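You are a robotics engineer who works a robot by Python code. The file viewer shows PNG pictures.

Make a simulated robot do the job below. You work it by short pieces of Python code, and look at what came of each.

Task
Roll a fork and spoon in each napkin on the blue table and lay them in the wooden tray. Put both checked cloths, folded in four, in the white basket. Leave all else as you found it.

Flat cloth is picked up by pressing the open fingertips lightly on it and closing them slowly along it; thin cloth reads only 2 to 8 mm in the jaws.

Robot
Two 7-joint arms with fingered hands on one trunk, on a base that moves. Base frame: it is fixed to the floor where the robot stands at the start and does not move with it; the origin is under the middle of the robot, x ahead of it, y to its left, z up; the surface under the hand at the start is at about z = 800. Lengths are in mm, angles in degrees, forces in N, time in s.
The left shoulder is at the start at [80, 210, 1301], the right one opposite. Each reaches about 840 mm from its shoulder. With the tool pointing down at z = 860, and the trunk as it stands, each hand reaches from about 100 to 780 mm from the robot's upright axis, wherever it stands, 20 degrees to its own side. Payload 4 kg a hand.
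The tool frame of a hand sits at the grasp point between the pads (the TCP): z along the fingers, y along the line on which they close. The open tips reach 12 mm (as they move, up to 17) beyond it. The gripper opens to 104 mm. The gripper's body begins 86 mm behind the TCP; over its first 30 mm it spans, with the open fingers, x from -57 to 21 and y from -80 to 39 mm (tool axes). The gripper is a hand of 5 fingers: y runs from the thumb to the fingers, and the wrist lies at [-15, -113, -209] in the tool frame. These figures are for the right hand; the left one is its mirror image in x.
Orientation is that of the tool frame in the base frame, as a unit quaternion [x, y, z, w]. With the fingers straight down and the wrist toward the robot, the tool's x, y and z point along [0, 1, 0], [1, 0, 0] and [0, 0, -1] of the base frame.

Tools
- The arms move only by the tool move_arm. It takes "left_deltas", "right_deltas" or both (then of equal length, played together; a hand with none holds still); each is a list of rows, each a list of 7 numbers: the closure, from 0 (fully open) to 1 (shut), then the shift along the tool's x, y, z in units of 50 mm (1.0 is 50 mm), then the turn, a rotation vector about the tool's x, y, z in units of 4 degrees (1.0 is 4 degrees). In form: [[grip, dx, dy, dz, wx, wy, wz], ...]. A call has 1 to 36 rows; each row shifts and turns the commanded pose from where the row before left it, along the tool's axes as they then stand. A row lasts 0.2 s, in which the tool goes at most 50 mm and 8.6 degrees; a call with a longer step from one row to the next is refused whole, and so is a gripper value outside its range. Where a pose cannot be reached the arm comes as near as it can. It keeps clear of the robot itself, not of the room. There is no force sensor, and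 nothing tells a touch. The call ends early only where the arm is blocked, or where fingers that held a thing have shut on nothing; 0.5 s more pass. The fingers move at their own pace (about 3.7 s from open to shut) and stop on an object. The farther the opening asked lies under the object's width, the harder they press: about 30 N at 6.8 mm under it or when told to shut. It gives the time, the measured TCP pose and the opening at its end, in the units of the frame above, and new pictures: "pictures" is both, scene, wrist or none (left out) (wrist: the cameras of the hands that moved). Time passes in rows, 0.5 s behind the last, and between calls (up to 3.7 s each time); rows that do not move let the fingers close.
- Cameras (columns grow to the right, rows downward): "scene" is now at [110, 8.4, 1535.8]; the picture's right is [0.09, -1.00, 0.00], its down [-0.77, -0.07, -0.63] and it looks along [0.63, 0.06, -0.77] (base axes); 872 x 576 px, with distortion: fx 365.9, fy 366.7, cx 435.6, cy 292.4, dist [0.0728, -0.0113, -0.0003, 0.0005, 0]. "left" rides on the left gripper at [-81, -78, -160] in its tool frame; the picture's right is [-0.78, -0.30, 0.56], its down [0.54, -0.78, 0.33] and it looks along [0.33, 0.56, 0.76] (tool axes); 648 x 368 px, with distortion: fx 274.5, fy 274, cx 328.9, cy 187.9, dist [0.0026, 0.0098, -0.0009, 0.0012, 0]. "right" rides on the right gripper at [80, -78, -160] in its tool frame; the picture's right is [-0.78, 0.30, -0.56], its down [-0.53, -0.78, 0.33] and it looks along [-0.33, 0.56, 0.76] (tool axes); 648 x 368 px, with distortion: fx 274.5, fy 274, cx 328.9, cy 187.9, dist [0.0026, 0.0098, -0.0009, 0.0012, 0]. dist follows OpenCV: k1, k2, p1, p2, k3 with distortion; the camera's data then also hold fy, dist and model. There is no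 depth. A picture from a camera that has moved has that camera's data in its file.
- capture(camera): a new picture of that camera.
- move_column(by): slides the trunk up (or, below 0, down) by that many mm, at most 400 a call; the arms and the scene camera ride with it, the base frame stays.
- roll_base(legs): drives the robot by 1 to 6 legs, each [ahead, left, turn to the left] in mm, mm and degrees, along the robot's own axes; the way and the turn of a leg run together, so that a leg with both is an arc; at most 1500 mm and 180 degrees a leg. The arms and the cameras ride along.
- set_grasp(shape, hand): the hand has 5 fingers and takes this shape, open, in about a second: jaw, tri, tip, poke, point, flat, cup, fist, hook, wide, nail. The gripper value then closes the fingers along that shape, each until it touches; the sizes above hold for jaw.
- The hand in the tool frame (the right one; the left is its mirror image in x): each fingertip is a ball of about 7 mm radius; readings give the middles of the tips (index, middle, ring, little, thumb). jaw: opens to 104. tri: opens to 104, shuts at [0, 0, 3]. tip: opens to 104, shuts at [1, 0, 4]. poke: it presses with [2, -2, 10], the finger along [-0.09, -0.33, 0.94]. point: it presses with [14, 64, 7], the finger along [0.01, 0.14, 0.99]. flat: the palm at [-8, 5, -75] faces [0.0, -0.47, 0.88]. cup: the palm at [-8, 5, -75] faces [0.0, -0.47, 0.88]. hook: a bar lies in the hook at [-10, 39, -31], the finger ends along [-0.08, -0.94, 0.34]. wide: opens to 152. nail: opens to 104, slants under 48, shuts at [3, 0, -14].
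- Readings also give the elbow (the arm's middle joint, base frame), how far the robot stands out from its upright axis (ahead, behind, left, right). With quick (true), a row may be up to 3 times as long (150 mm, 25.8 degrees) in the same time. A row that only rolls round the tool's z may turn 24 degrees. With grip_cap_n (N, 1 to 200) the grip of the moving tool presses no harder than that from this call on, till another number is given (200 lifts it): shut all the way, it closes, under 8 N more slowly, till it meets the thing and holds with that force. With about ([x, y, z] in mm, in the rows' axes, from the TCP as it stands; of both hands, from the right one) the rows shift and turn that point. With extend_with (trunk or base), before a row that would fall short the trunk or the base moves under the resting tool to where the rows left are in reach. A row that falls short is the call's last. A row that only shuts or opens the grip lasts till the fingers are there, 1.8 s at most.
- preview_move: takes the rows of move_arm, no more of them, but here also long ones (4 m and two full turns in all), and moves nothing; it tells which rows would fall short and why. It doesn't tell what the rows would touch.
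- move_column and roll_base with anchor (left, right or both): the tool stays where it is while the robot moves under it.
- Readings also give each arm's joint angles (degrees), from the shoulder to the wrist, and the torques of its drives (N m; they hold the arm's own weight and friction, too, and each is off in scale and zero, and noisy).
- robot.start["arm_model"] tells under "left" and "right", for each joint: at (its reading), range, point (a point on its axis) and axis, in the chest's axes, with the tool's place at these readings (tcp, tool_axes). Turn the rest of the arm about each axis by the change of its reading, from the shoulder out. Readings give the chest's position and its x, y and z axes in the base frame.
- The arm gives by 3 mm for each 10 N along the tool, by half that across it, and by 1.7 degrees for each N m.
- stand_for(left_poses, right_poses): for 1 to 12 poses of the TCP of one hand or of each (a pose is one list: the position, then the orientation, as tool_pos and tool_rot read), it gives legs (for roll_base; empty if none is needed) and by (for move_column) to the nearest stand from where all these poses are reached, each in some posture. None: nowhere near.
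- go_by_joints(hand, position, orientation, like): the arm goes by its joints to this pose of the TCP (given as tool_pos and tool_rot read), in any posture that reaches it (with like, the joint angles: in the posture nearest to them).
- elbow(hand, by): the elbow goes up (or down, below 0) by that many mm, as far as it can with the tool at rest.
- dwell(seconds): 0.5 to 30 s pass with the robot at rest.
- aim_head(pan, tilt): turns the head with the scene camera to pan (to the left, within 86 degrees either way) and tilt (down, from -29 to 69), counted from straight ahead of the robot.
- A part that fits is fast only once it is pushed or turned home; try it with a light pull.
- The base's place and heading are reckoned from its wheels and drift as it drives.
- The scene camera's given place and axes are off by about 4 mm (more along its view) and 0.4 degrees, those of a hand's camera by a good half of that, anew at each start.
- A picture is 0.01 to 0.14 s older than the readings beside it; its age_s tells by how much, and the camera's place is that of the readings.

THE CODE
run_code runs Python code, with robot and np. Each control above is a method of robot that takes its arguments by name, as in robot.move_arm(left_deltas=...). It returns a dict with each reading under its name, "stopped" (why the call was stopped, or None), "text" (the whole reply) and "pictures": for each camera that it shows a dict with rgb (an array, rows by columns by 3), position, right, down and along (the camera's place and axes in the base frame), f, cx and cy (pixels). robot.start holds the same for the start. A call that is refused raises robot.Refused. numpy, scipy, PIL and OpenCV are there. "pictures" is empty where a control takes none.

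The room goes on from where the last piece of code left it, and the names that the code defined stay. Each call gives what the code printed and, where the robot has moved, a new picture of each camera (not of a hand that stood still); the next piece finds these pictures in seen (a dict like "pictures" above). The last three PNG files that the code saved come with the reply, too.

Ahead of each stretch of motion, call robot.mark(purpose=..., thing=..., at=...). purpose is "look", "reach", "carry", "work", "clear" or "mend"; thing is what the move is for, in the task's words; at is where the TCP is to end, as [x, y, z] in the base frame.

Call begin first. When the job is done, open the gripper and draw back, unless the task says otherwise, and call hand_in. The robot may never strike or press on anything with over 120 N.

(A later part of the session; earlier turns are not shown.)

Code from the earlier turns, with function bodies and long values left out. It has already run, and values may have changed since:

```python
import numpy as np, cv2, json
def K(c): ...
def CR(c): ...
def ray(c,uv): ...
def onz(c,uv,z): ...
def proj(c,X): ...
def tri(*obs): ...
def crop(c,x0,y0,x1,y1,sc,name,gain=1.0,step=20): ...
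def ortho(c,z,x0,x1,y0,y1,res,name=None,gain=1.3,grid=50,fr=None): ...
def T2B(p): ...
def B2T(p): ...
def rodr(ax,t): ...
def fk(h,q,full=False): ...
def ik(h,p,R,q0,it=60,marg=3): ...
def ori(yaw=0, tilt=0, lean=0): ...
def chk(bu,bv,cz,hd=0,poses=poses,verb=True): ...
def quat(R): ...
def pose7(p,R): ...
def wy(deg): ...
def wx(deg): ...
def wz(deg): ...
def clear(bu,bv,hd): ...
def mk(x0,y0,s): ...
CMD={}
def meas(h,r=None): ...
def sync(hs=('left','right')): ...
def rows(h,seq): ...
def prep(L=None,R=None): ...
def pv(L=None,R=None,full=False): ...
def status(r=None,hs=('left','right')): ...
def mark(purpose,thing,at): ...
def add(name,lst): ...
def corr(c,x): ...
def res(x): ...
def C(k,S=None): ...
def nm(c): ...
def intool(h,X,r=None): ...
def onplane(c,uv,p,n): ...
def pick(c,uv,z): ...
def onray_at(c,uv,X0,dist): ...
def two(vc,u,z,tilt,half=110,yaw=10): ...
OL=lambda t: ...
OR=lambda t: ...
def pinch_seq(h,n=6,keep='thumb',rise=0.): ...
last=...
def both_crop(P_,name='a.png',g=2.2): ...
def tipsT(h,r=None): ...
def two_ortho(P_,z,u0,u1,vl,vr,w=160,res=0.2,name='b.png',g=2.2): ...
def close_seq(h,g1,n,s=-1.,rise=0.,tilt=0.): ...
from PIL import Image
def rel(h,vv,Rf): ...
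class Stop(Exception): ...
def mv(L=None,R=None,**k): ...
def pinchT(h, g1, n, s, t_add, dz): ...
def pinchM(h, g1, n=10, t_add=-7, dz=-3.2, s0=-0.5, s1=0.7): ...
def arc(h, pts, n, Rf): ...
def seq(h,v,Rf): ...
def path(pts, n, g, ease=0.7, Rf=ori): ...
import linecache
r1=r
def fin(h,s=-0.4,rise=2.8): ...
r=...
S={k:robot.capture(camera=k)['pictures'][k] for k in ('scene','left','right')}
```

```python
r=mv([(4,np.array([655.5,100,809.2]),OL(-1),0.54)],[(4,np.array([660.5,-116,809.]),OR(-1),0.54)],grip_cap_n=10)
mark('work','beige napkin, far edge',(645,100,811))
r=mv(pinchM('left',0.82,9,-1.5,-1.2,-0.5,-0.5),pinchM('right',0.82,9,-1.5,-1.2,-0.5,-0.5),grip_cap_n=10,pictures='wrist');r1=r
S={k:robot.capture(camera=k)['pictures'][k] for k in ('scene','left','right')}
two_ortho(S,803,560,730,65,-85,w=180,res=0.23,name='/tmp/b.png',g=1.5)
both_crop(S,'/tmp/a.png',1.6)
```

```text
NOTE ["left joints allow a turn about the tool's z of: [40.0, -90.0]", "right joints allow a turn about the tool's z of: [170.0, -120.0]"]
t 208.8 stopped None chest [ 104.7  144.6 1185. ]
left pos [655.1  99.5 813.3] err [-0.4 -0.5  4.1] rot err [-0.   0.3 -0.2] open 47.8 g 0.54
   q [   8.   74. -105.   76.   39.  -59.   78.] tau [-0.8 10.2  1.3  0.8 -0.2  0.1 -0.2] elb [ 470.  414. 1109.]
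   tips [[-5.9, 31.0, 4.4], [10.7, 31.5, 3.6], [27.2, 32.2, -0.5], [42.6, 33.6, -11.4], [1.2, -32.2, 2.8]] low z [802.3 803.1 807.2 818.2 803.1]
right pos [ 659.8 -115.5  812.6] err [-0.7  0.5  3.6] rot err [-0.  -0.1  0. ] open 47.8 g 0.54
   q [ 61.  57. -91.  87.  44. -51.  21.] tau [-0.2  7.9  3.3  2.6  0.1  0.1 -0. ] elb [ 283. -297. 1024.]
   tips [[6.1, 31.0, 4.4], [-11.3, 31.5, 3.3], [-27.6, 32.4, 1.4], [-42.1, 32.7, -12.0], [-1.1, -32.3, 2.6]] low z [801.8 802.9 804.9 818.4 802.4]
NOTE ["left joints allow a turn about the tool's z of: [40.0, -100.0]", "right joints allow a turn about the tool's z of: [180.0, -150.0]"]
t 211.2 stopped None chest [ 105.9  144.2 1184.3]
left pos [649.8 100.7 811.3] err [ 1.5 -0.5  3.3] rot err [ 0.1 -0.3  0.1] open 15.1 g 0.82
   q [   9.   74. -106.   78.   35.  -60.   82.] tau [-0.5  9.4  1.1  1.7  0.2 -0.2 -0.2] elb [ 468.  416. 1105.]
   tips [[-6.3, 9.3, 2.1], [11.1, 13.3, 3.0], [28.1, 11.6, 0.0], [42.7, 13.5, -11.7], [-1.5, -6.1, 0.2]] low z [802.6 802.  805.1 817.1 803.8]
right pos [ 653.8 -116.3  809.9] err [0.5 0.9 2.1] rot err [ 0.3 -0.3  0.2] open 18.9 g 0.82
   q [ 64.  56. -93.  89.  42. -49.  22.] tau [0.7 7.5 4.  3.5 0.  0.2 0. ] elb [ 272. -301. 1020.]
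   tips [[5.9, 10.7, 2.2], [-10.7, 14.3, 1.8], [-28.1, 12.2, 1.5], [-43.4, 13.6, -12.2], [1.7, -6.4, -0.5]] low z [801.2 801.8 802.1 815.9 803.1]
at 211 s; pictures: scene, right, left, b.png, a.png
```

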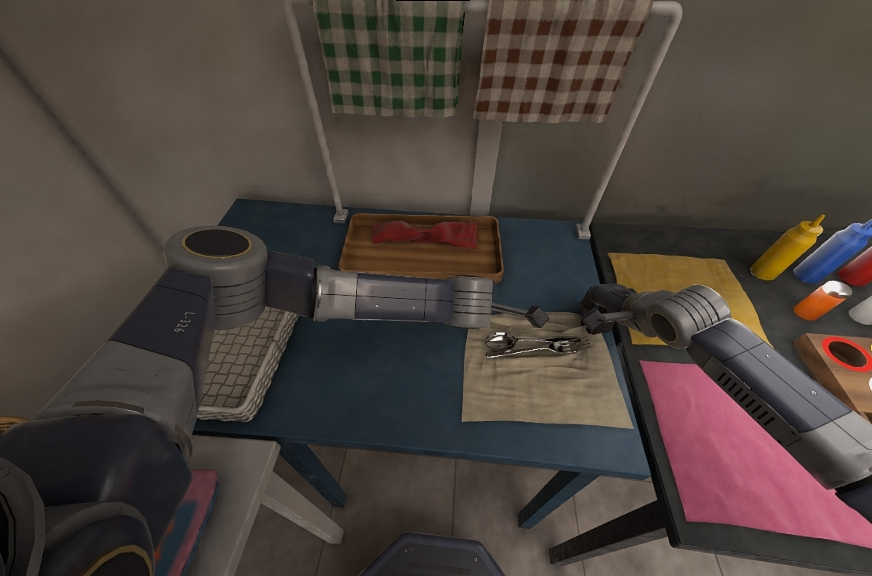

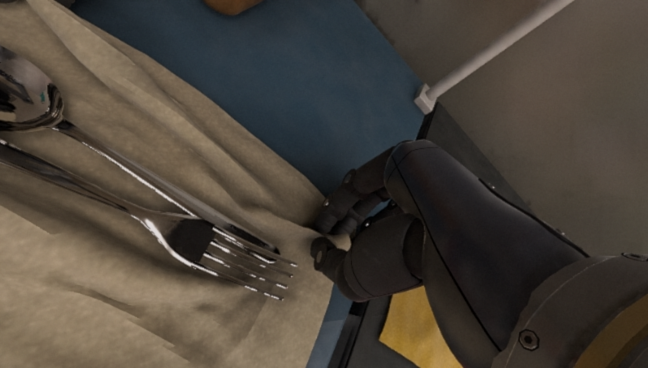

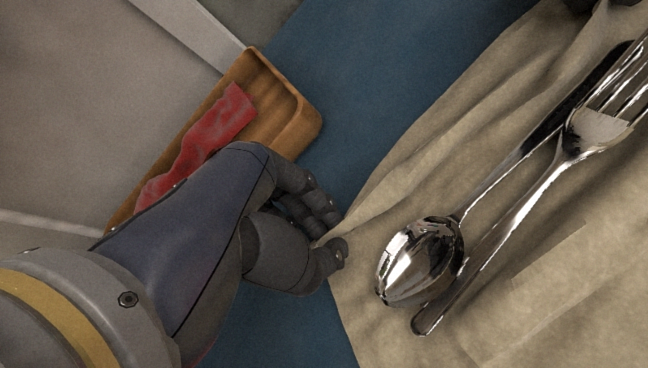

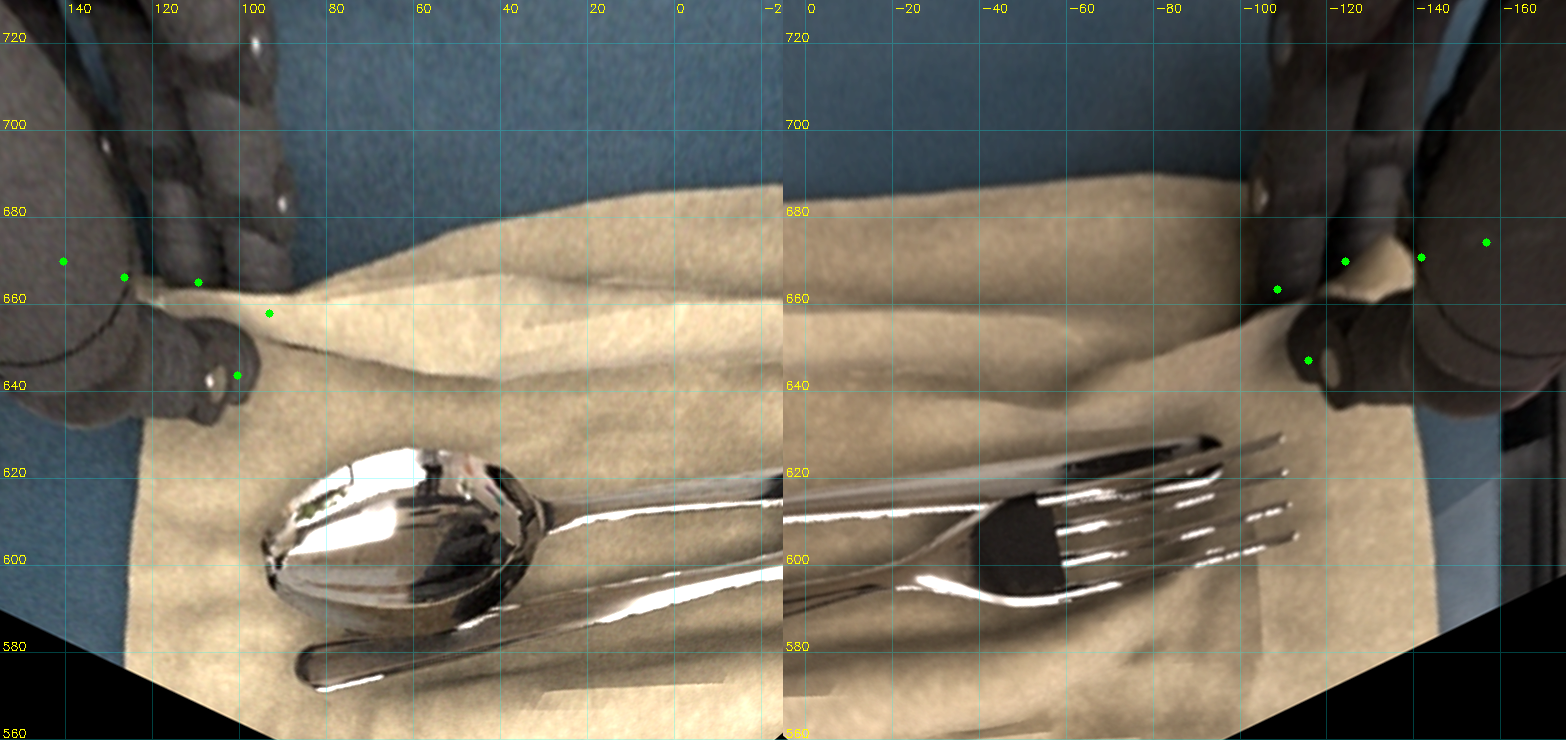

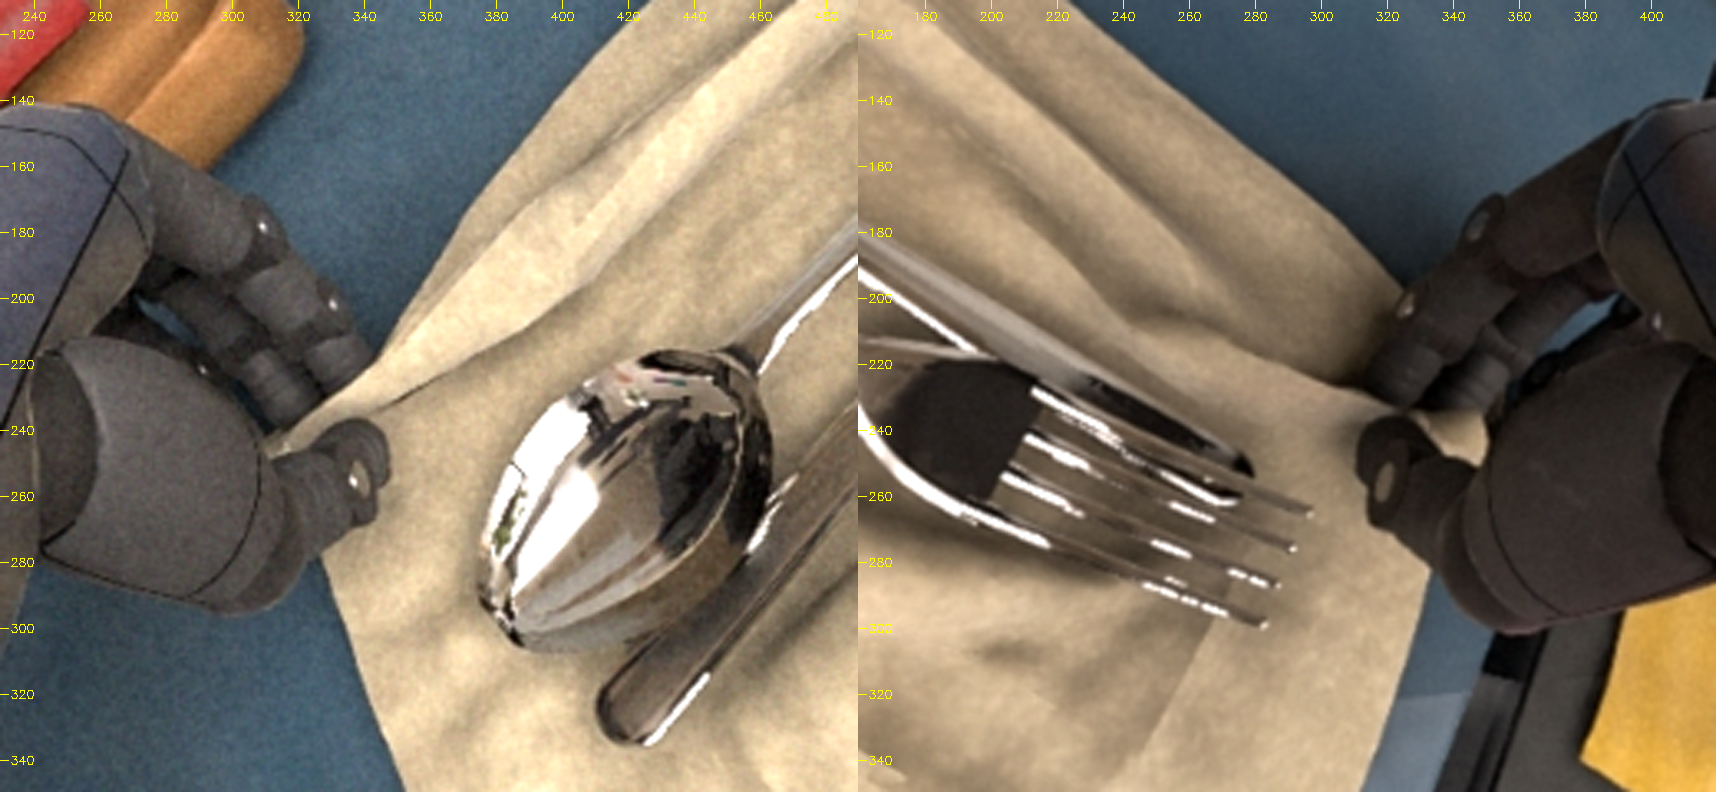

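```python
def fin(h,s=-0.2,rise=2.6):
    s=close_seq(h,1,3,s,rise,0);return s+[s[-1]]*3
r=mv(fin('left'),fin('right'),grip_cap_n=13)
r=mv([(3,CMD['left'][0]+[-3,0,17],None,1)],[(3,CMD['right'][0]+[-3,0,17],None,1)],pictures='both')
S={k:robot.capture(camera=k)['pictures'][k] for k in ('scene','left','right')}
ortho(C('scene',S),803,400,720,-200,180,0.35,'/tmp/b.png',gain=1.4,grid=50,fr=T2B)
both_crop(S,'/tmp/a.png',1.6)
def gap(h,r=None):
    t=np.array((r or last)[h+'_fingertips']);return np.linalg.norm(t[:2]-t[4],axis=1).round(1)
print(gap('left'),gap('right'))
```

```text
NOTE ["left joints allow a turn about the tool's z of: [40.0, -100.0]", "right joints allow a turn about the tool's z of: [180.0, -160.0]"]
t 213.2 stopped None chest [ 106.1  144.2 1184.3]
left pos [647.5 101.5 812.6] err [ 1.  -0.1  2. ] rot err [ 0.1 -0.1  0.1] open 5.4 g 1.0
   q [   9.   74. -106.   79.   35.  -60.   82.] tau [-0.6 10.2  1.5  1.9 -0.2  0.  -0.1] elb [ 468.  417. 1105.]
   tips [[-5.7, 9.0, 4.4], [10.8, 7.0, 3.3], [27.5, 4.6, 0.1], [42.9, 6.9, -12.4], [0.1, -4.0, 0.9]] low z [801.5 802.7 806.  818.7 804.5]
right pos [ 651.  -117.6  811.2] err [-0.4 -0.   0.8] rot err [ 0.3 -0.   0.2] open 7.3 g 1.0
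   q [ 65.  57. -93.  90.  43. -50.  22.] tau [ 0.6  8.7  4.9  3.9 -0.1  0.6  0.1] elb [ 269. -301. 1020.]
   tips [[7.2, 8.9, 2.9], [-10.5, 10.2, 3.4], [-28.5, 5.7, 0.8], [-43.4, 6.9, -11.2], [1.1, -5.5, 1.1]] low z [801.7 801.3 803.7 815.8 802.9]
NOTE ["left joints allow a turn about the tool's z of: [40.0, -100.0]", "right joints allow a turn about the tool's z of: [170.0, -160.0]"]
t 214.3 stopped None chest [ 106.6  144.  1185. ]
left pos [643.8 101.4 828. ] err [ 0.3 -0.2  0.4] rot err [0.3 0.1 0.1] open 3.8 g 1.0
   q [  10.   76. -105.   81.   36.  -62.   82.] tau [-0.5 12.2  2.6  1.8 -0.7  0.1 -0.1] elb [ 470.  420. 1116.]
   tips [[-5.7, 9.0, 4.4], [10.8, 7.0, 3.3], [28.3, 3.6, 0.0], [43.6, 6.5, -12.3], [0.1, -4.0, 0.9]] low z [816.9 818.1 821.5 834.1 819.9]
right pos [ 648.3 -117.7  827.3] err [-0.2 -0.1 -0.1] rot err [ 0.2 -0.1  0.2] open 6.2 g 1.0
   q [ 65.  58. -92.  92.  44. -52.  22.] tau [ 0.1  8.8  5.5  3.8 -0.1  0.7  0. ] elb [ 268. -306. 1026.]
   tips [[5.8, 9.0, 3.0], [-10.8, 9.1, 3.4], [-28.4, 3.7, 1.6], [-43.3, 5.7, -12.4], [1.1, -5.5, 1.1]] low z [817.7 817.4 819.  833.1 818.9]
[14.7 15.5] [15.4 19. ]
at 214 s; pictures: scene, right, left, b.png, a.png
```

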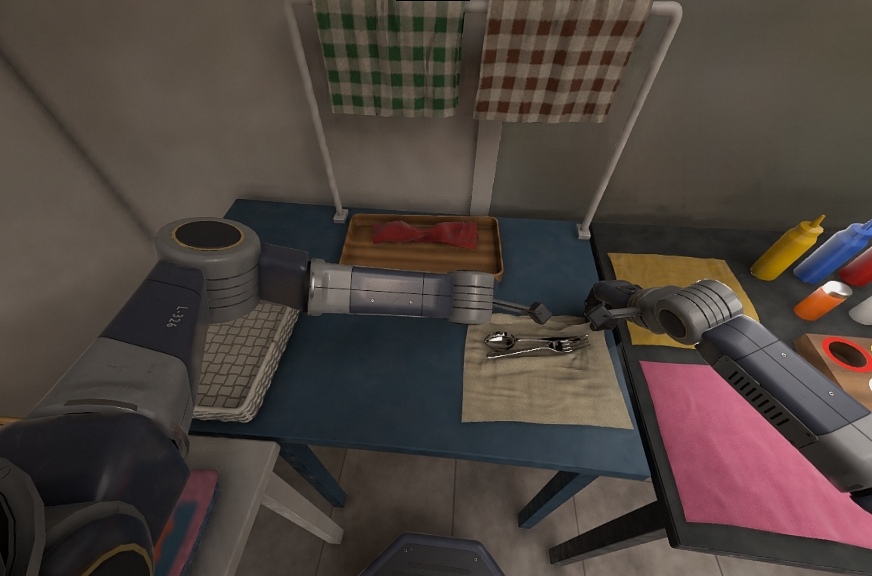

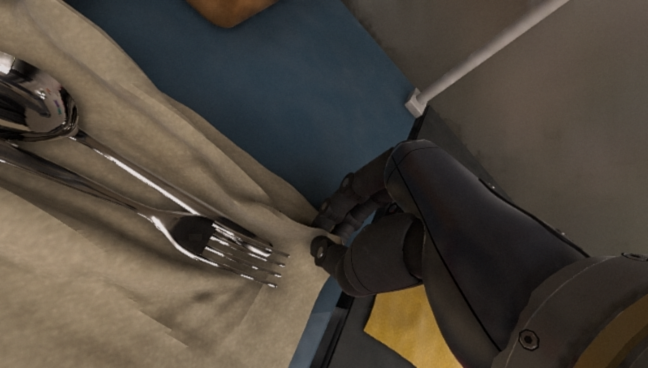

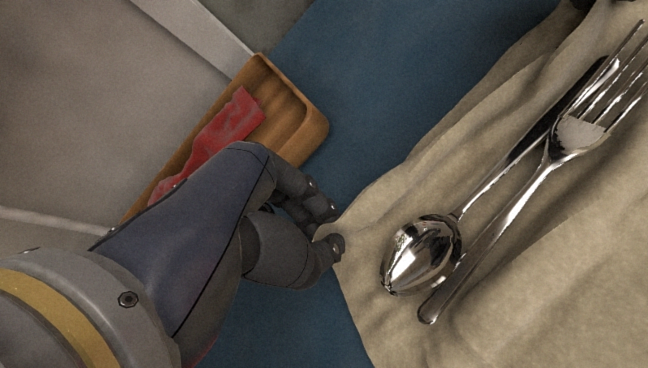

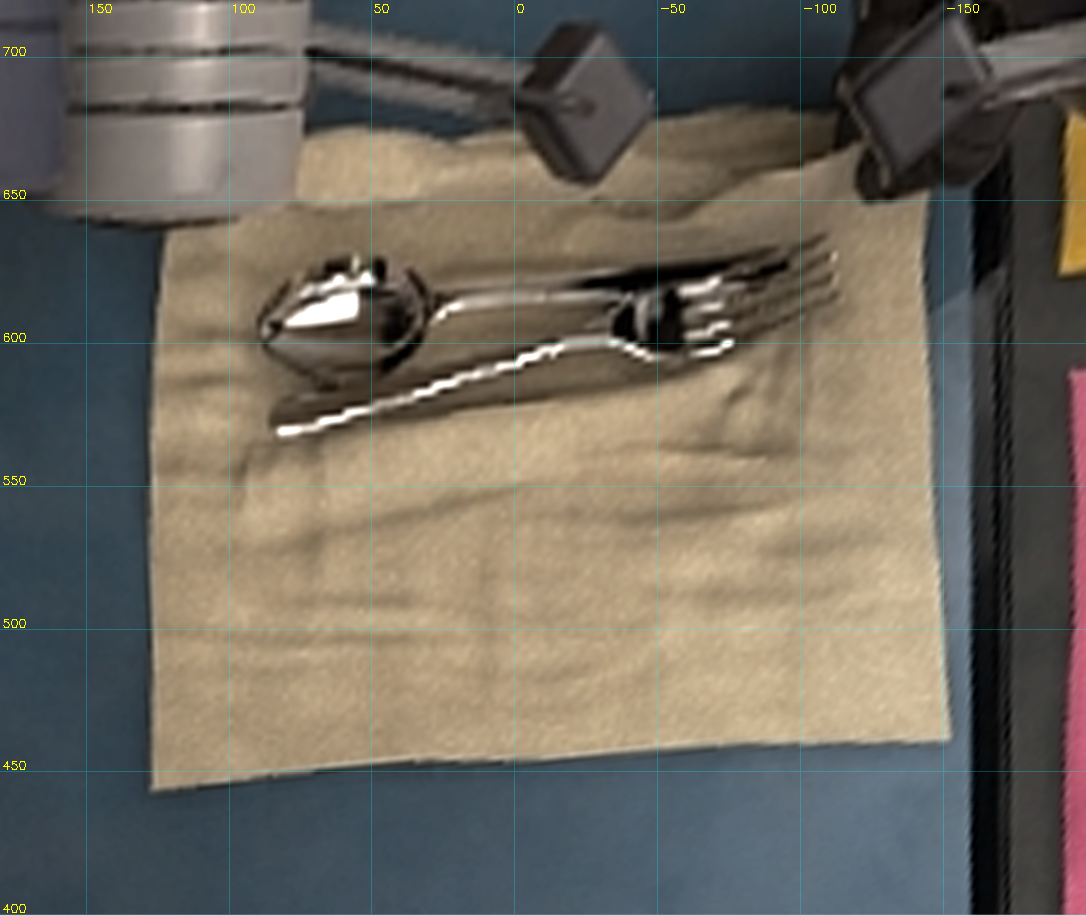

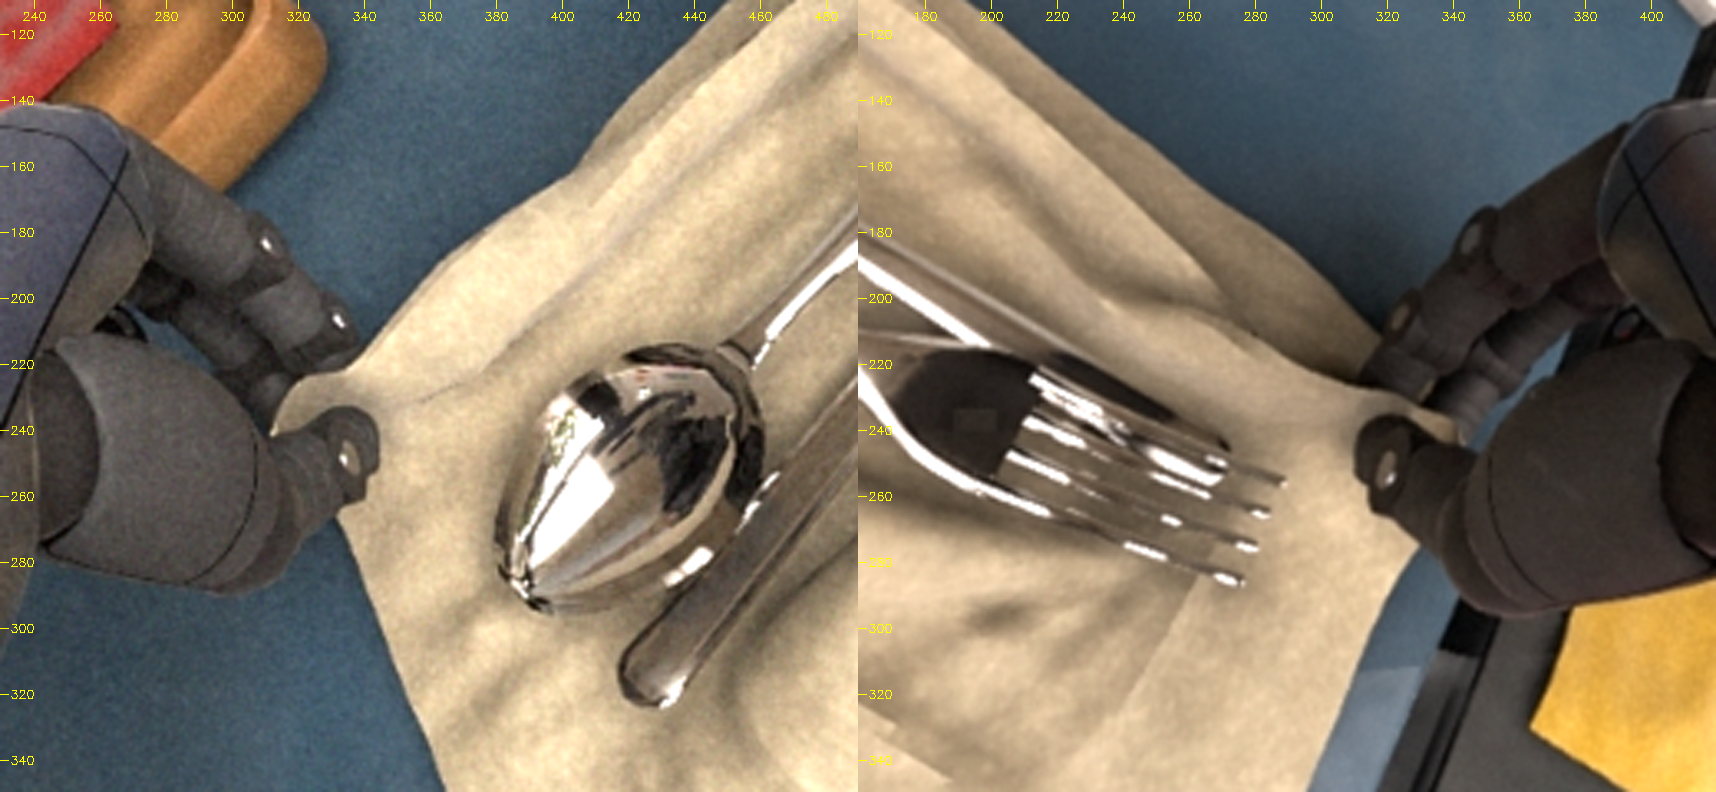

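```python
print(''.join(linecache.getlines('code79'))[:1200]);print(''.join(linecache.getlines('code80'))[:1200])
L=arc('left',[(643.5,101.6,827.6,-2.5),(632,102,842,-9),(610,103,850,-18),(585,103.5,846,-26),(568,104,833,-32)],12,OL)
R=arc('right',[(648.5,-117.6,827.4,-2.5),(638,-118,842,-9),(618,-119,850,-18),(595,-119.5,846,-26),(578,-120,833,-32)],12,OR)
pv(L,R)
```

```text
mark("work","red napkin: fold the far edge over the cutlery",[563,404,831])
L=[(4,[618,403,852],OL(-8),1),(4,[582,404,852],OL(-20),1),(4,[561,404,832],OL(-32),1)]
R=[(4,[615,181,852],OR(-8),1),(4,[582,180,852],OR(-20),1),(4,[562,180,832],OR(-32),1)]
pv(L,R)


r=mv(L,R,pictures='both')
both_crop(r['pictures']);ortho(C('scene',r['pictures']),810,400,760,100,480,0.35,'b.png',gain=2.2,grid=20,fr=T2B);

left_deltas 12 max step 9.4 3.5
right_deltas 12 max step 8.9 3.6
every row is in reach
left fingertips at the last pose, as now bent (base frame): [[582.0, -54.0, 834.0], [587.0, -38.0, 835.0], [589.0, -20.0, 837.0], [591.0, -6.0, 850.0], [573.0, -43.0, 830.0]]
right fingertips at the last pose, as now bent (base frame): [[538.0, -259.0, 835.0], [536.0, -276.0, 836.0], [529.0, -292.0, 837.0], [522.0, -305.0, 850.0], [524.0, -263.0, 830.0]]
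at 214 s; pictures: scene
```

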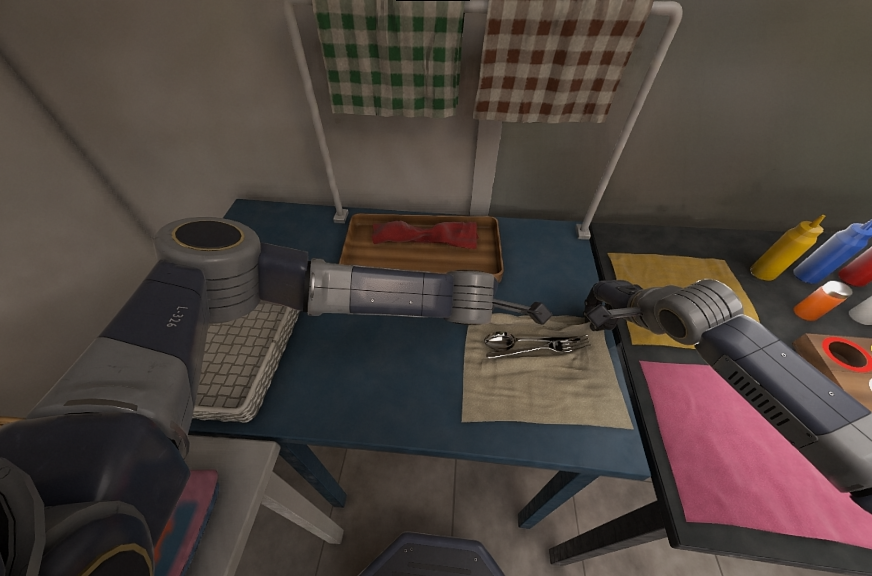

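```python
mark('work','beige napkin: fold the far edge over the cutlery',(568,104,833))
r=mv(L,R,grip_cap_n=15,pictures='both');P_=r['pictures']
ortho(C('scene',P_),808,400,720,-200,180,0.35,'/tmp/b.png',gain=1.4,grid=50,fr=T2B)
im=np.vstack([crop(P_['left'],200,0,648,368,2.2,None,1.6),crop(P_['right'],0,0,448,368,2.2,None,1.6)]);Image.fromarray(im).save('/tmp/a.png')
print(gap('left'),gap('right'))
```

```text
NOTE ["left joints allow a turn about the tool's z of: [360.0, -60.0]", "right joints allow a turn about the tool's z of: [0.0, -100.0]"]
t 217.1 stopped None chest [ 105.5  144.  1183.9]
left pos [567.7 103.6 833.2] err [-0.3 -0.4  0.2] rot err [ 0. -0.  0.] open 1.9 g 1.0
   q [   6.   66. -123.   98.   -8.  -90.  112.] tau [-0.4  9.9  2.2  2.9 -1.  -0.5 -0.1] elb [ 461.  396. 1073.]
   tips [[-5.7, 9.0, 4.4], [10.8, 6.0, 1.9], [28.2, 1.8, 0.3], [42.8, 4.8, -11.9], [-0.2, -2.9, 0.6]] low z [826.6 828.7 829.5 842.8 824.2]
right pos [ 577.8 -120.4  833.3] err [-0.2 -0.4  0.3] rot err [ 0.3  0.5 -0.2] open 1.4 g 1.0
   q [ 107.   46. -125.  110.  -10.  -20.   46.] tau [ 0.6  4.6  3.7  6.  -0.1  0.5 -0. ] elb [  99. -275.  985.]
   tips [[7.2, 8.0, 4.5], [-10.4, 6.6, 2.5], [-27.5, 2.4, 1.5], [-43.0, 4.7, -11.9], [1.4, -4.5, 1.5]] low z [826.  828.5 828.6 842.6 822.6]
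[13.6 14.2] [14.1 16.2]
at 217 s; pictures: scene, right, left, b.png, a.png
```

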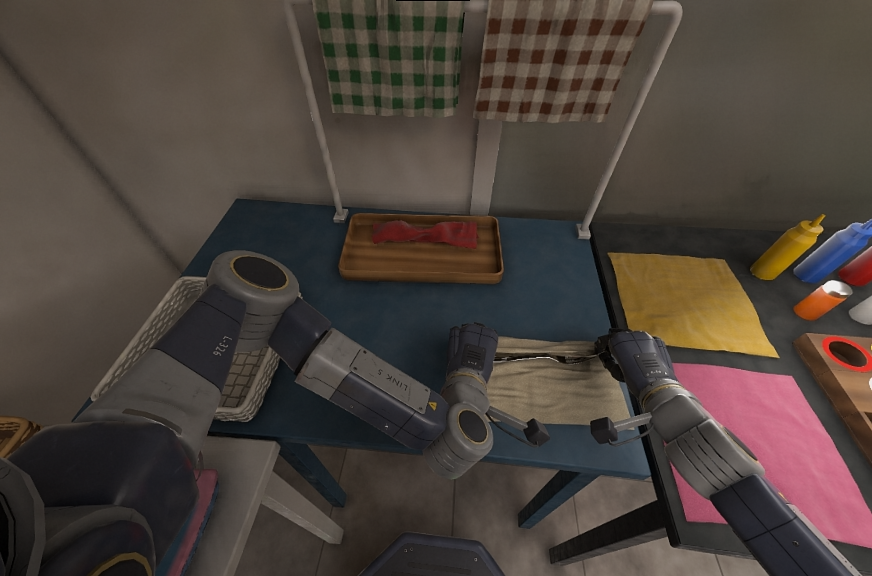

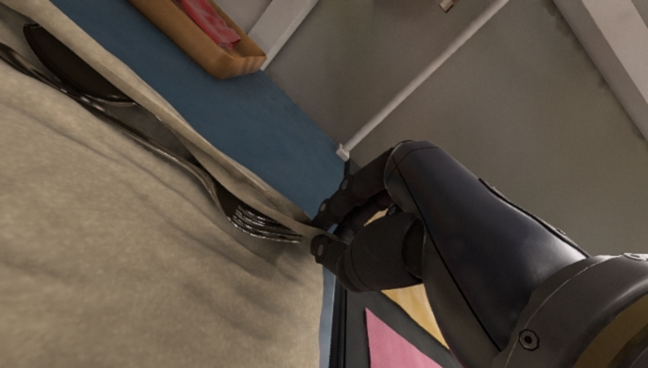

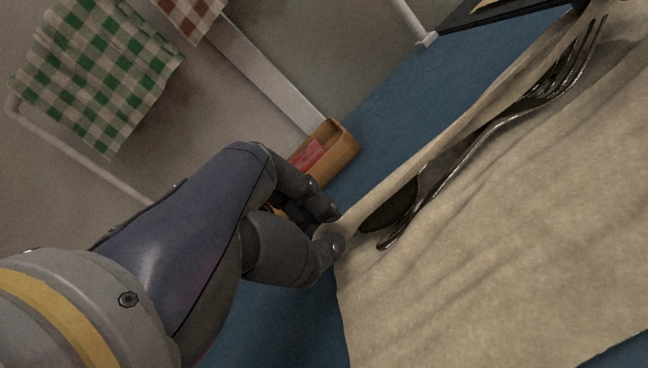

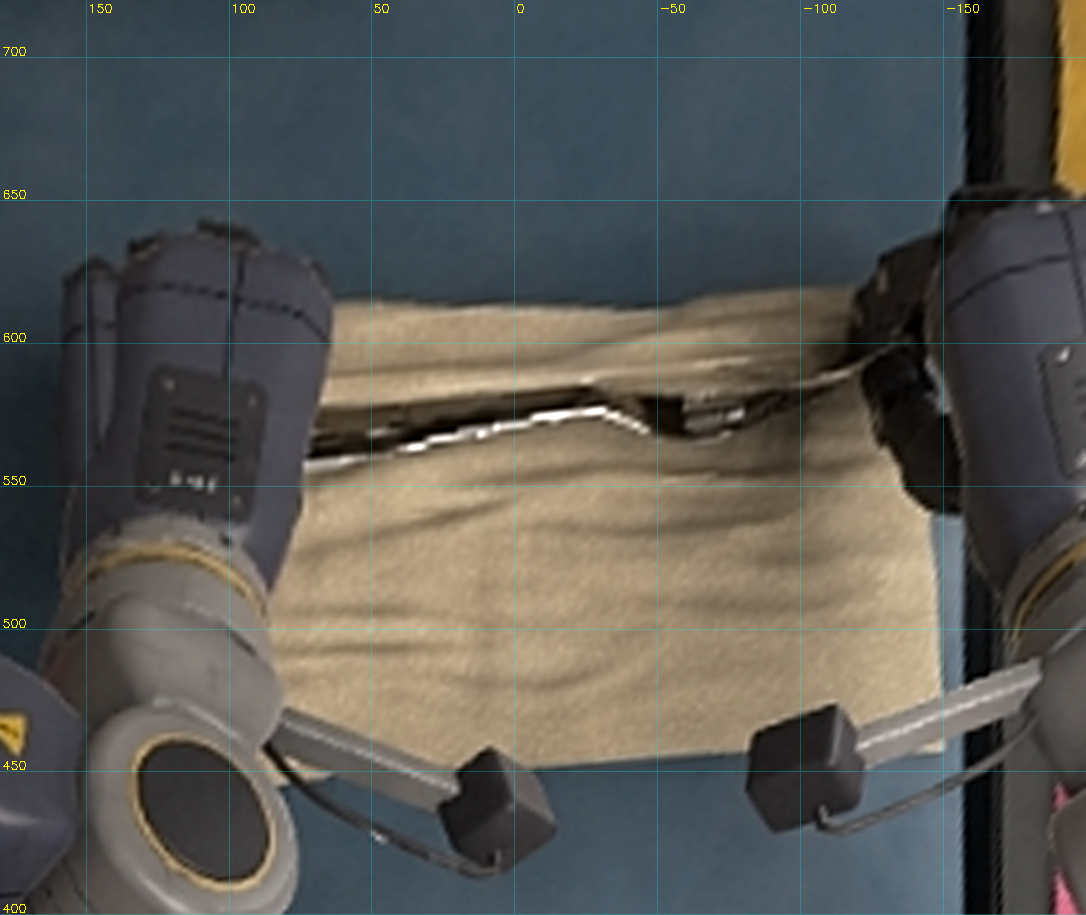

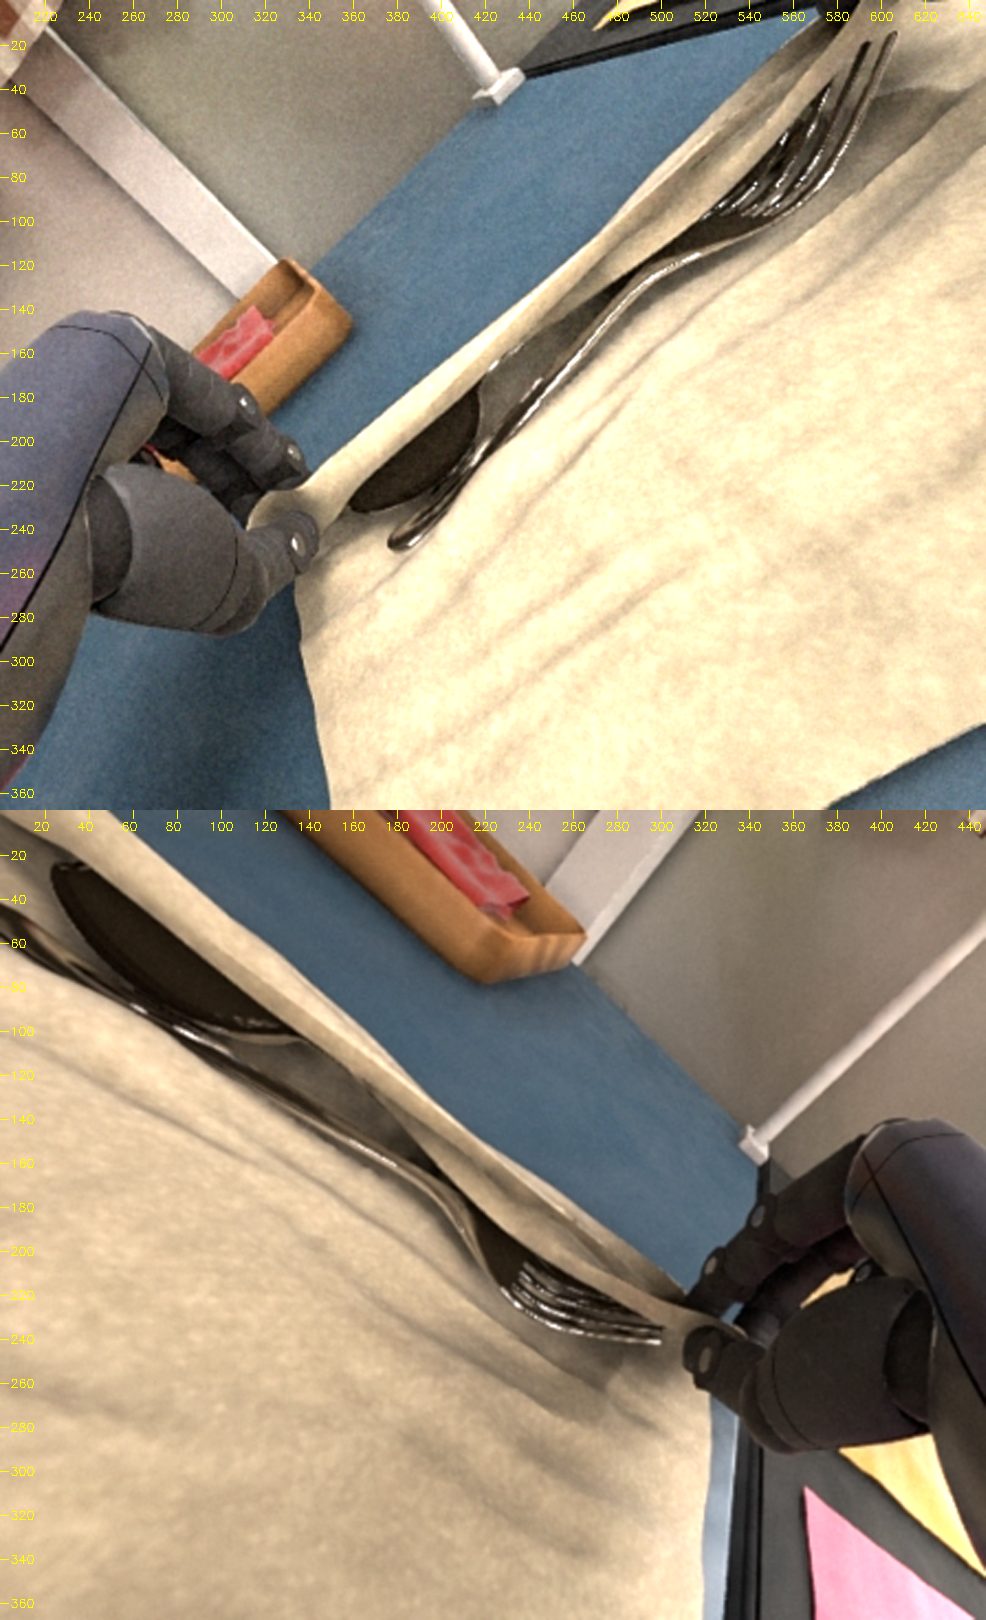

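```python
def avg(k,n=6):
    ps=[robot.capture(camera=k)['pictures'][k] for _ in range(n)]
    p=dict(ps[0]);p['rgb']=np.mean([q['rgb'].astype(float) for q in ps],0).round().astype(np.uint8);return p
S={k:avg(k,3) for k in ('scene','left','right')}
crop(S['scene'],480,325,630,385,10,'/tmp/a.png',1.5,step=10)
crop(S['left'],300,0,630,280,4.4,'/tmp/b.png',1.3,step=20)
crop(S['right'],0,0,360,280,4.2,'/tmp/c.png',1.4,step=20)
```

```text
at 217 s; pictures: a.png, b.png, c.png
```

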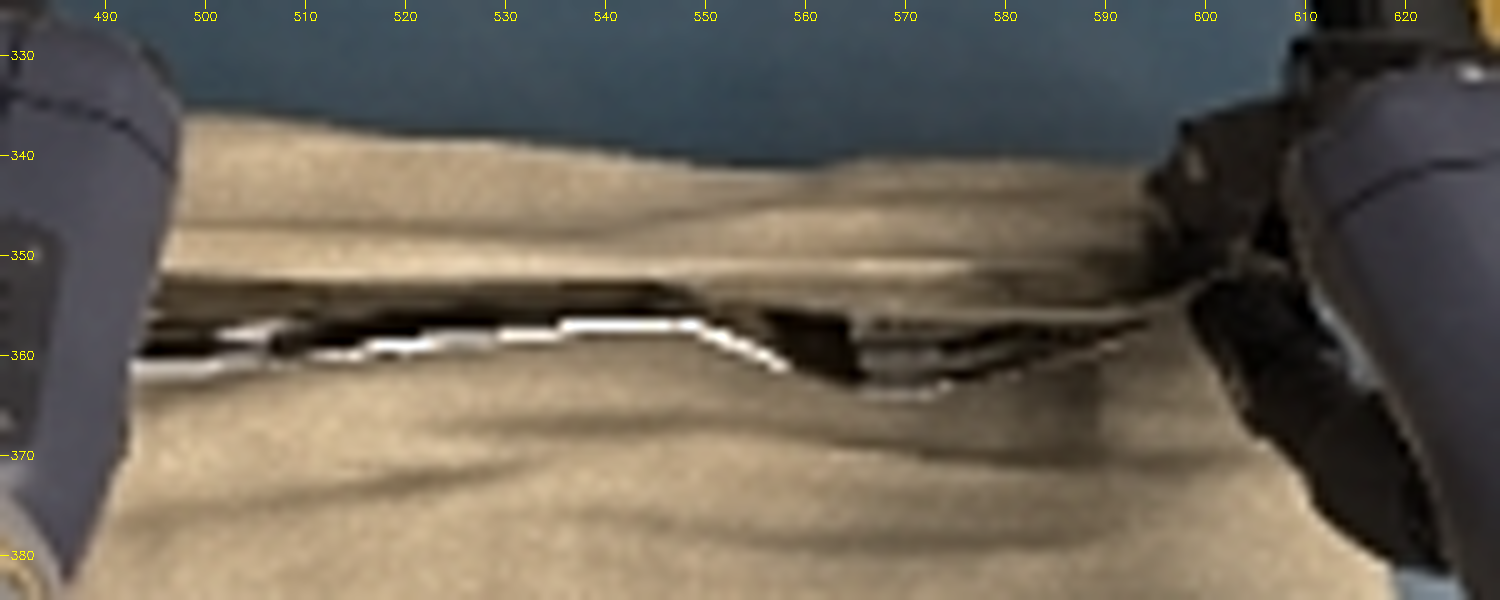

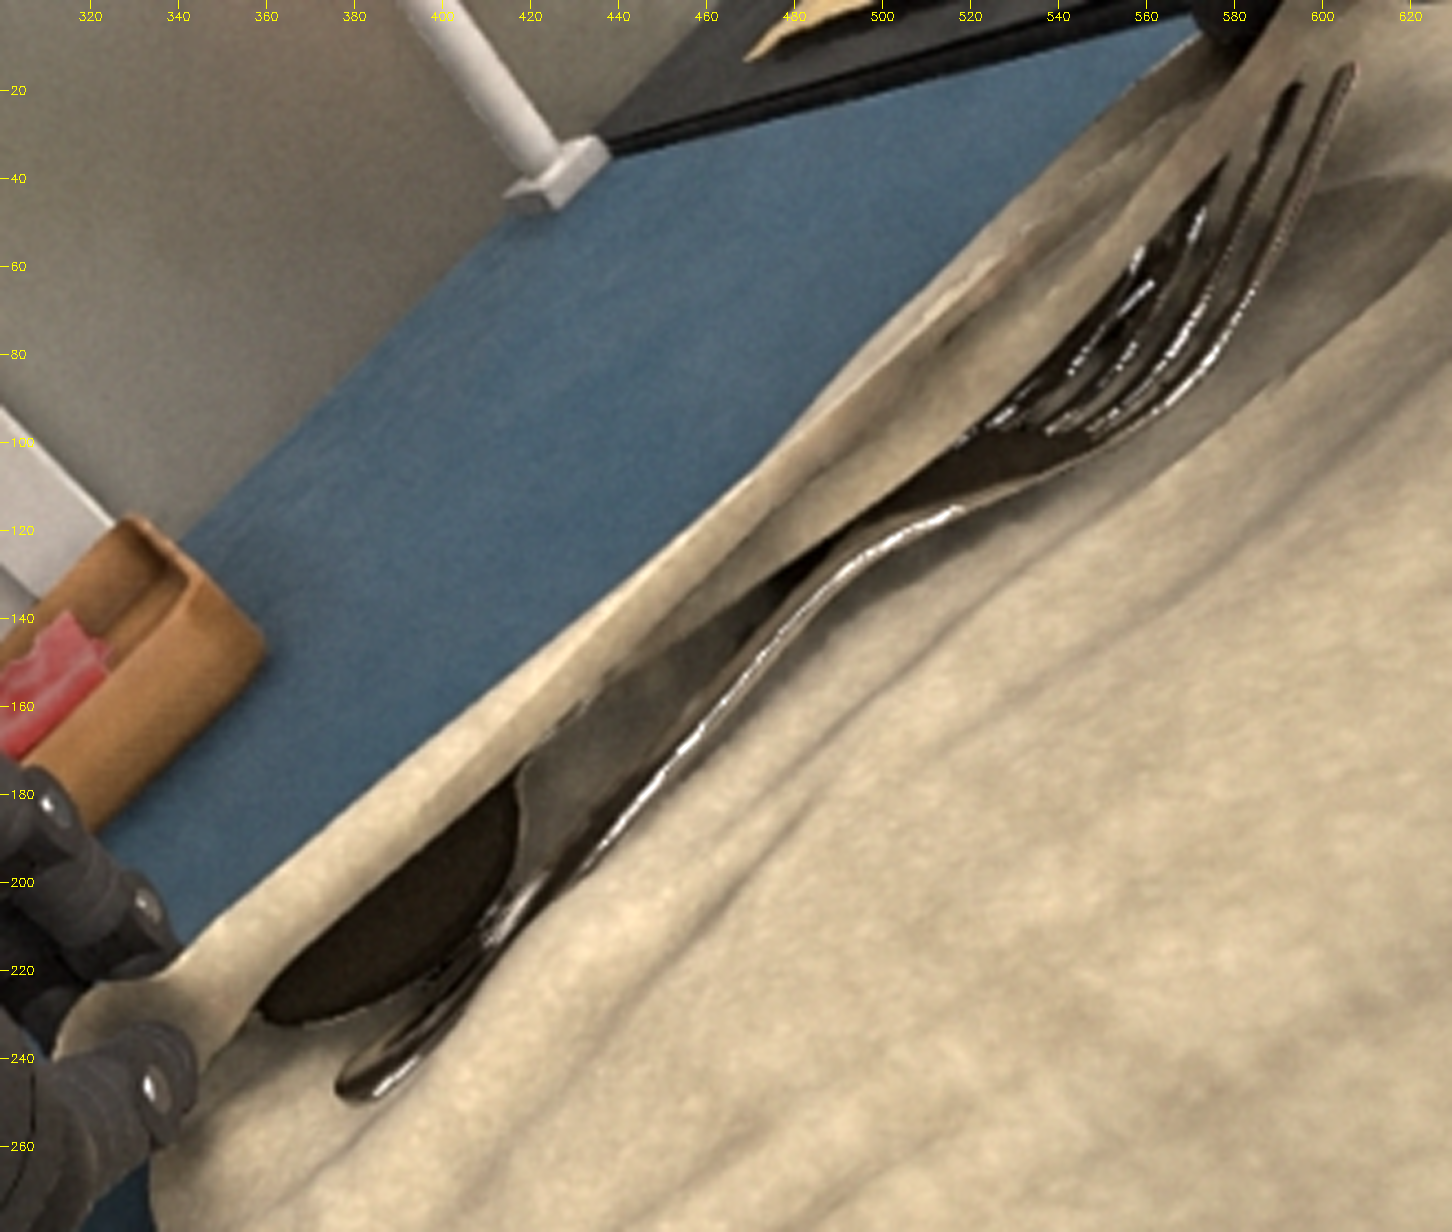

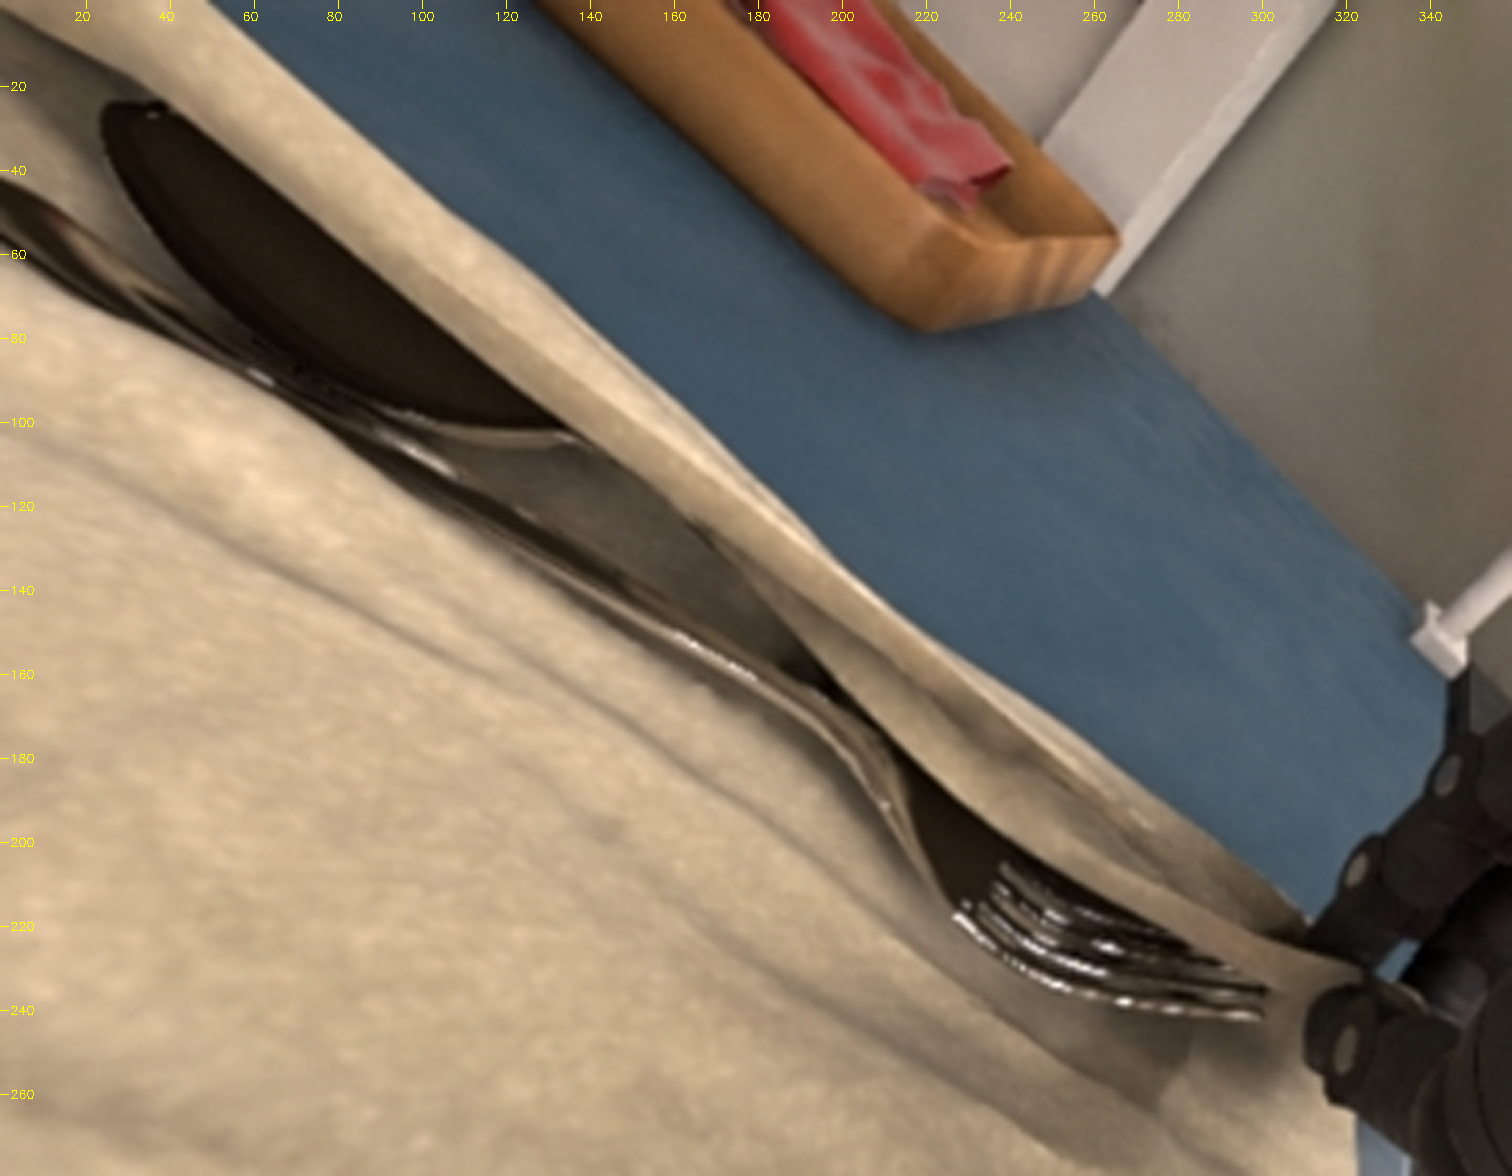

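```python
def seq(v0,u0,uh,vh,Rf):
    return [(3,np.array([u0-8,v0,822.]),Rf(-26),1.),(3,np.array([u0-20,v0,820.]),Rf(-12),0.72),(4,np.array([u0-58,v0,822.]),Rf(-4),0.62),(4,np.array([uh,vh,836.]),Rf(-1),0.54)]
L=seq(104,568,481,98,OL);R=seq(-121,578,493,-116,OR)
pv(L,R)
mark('clear','beige napkin, first flap',(481,98,836))
r=mv(L,R,grip_cap_n=10,pictures='both')
S={k:avg(k,2) for k in ('scene','left','right')}
two_ortho(S,803,420,650,50,-70,w=210,res=0.28,name='/tmp/b.png',g=1.5)
im=np.vstack([crop(S['left'],230,0,648,300,2.6,None,1.5),crop(S['right'],0,0,418,300,2.6,None,1.5)]);Image.fromarray(im).save('/tmp/a.png')
ortho(C('scene',S),808,400,720,-200,180,0.35,'/tmp/c.png',gain=1.4,grid=50,fr=T2B)
```

```text
left_deltas 14 max step 10.8 5.5
right_deltas 14 max step 10.9 5.5
every row is in reach
left fingertips at the last pose, as now bent (base frame): [[496.0, -37.0, 832.0], [500.0, -21.0, 833.0], [504.0, -4.0, 836.0], [512.0, 9.0, 848.0], [487.0, -27.0, 835.0]]
right fingertips at the last pose, as now bent (base frame): [[455.0, -232.0, 832.0], [452.0, -250.0, 833.0], [446.0, -266.0, 835.0], [447.0, -281.0, 848.0], [443.0, -237.0, 835.0]]
NOTE ["left joints allow a turn about the tool's z of: [70.0, -90.0]", "right joints allow a turn about the tool's z of: [70.0, -20.0]"]
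t 220.5 stopped None chest [ 105.6  143.7 1184.5]
left pos [481.7  97.8 836.2] err [ 0.7 -0.2  0.2] rot err [ 0.  -0.1  0.1] open 46.7 g 0.54
   q [   9.   69. -108.  108.   26.  -86.  100.] tau [-0.6  9.2  2.2  3.3 -0.8 -0.2 -0. ] elb [ 461.  416. 1084.]
   tips [[-5.4, 30.0, 4.1], [10.5, 31.3, 3.7], [28.3, 31.3, 0.0], [42.9, 33.7, -12.3], [-0.3, -32.5, 2.8]] low z [825.7 826.2 829.9 842.3 825.8]
right pos [ 492.6 -116.2  836.2] err [-0.4 -0.2  0.2] rot err [-0.1 -0.2 -0.1] open 46.4 g 0.54
   q [  87.   76. -121.  122.   31.  -44.   50.] tau [ 0.   7.3  4.7  3.9 -0.2  0.4  0.1] elb [ 179. -360. 1124.]
   tips [[5.7, 30.3, 4.0], [-10.9, 31.2, 3.7], [-27.7, 31.0, 0.9], [-41.6, 34.0, -12.0], [-0.6, -31.7, 2.6]] low z [825.8 826.2 829.1 842.1 826. ]
at 220 s; pictures: scene, right, left, b.png, a.png, c.png
```

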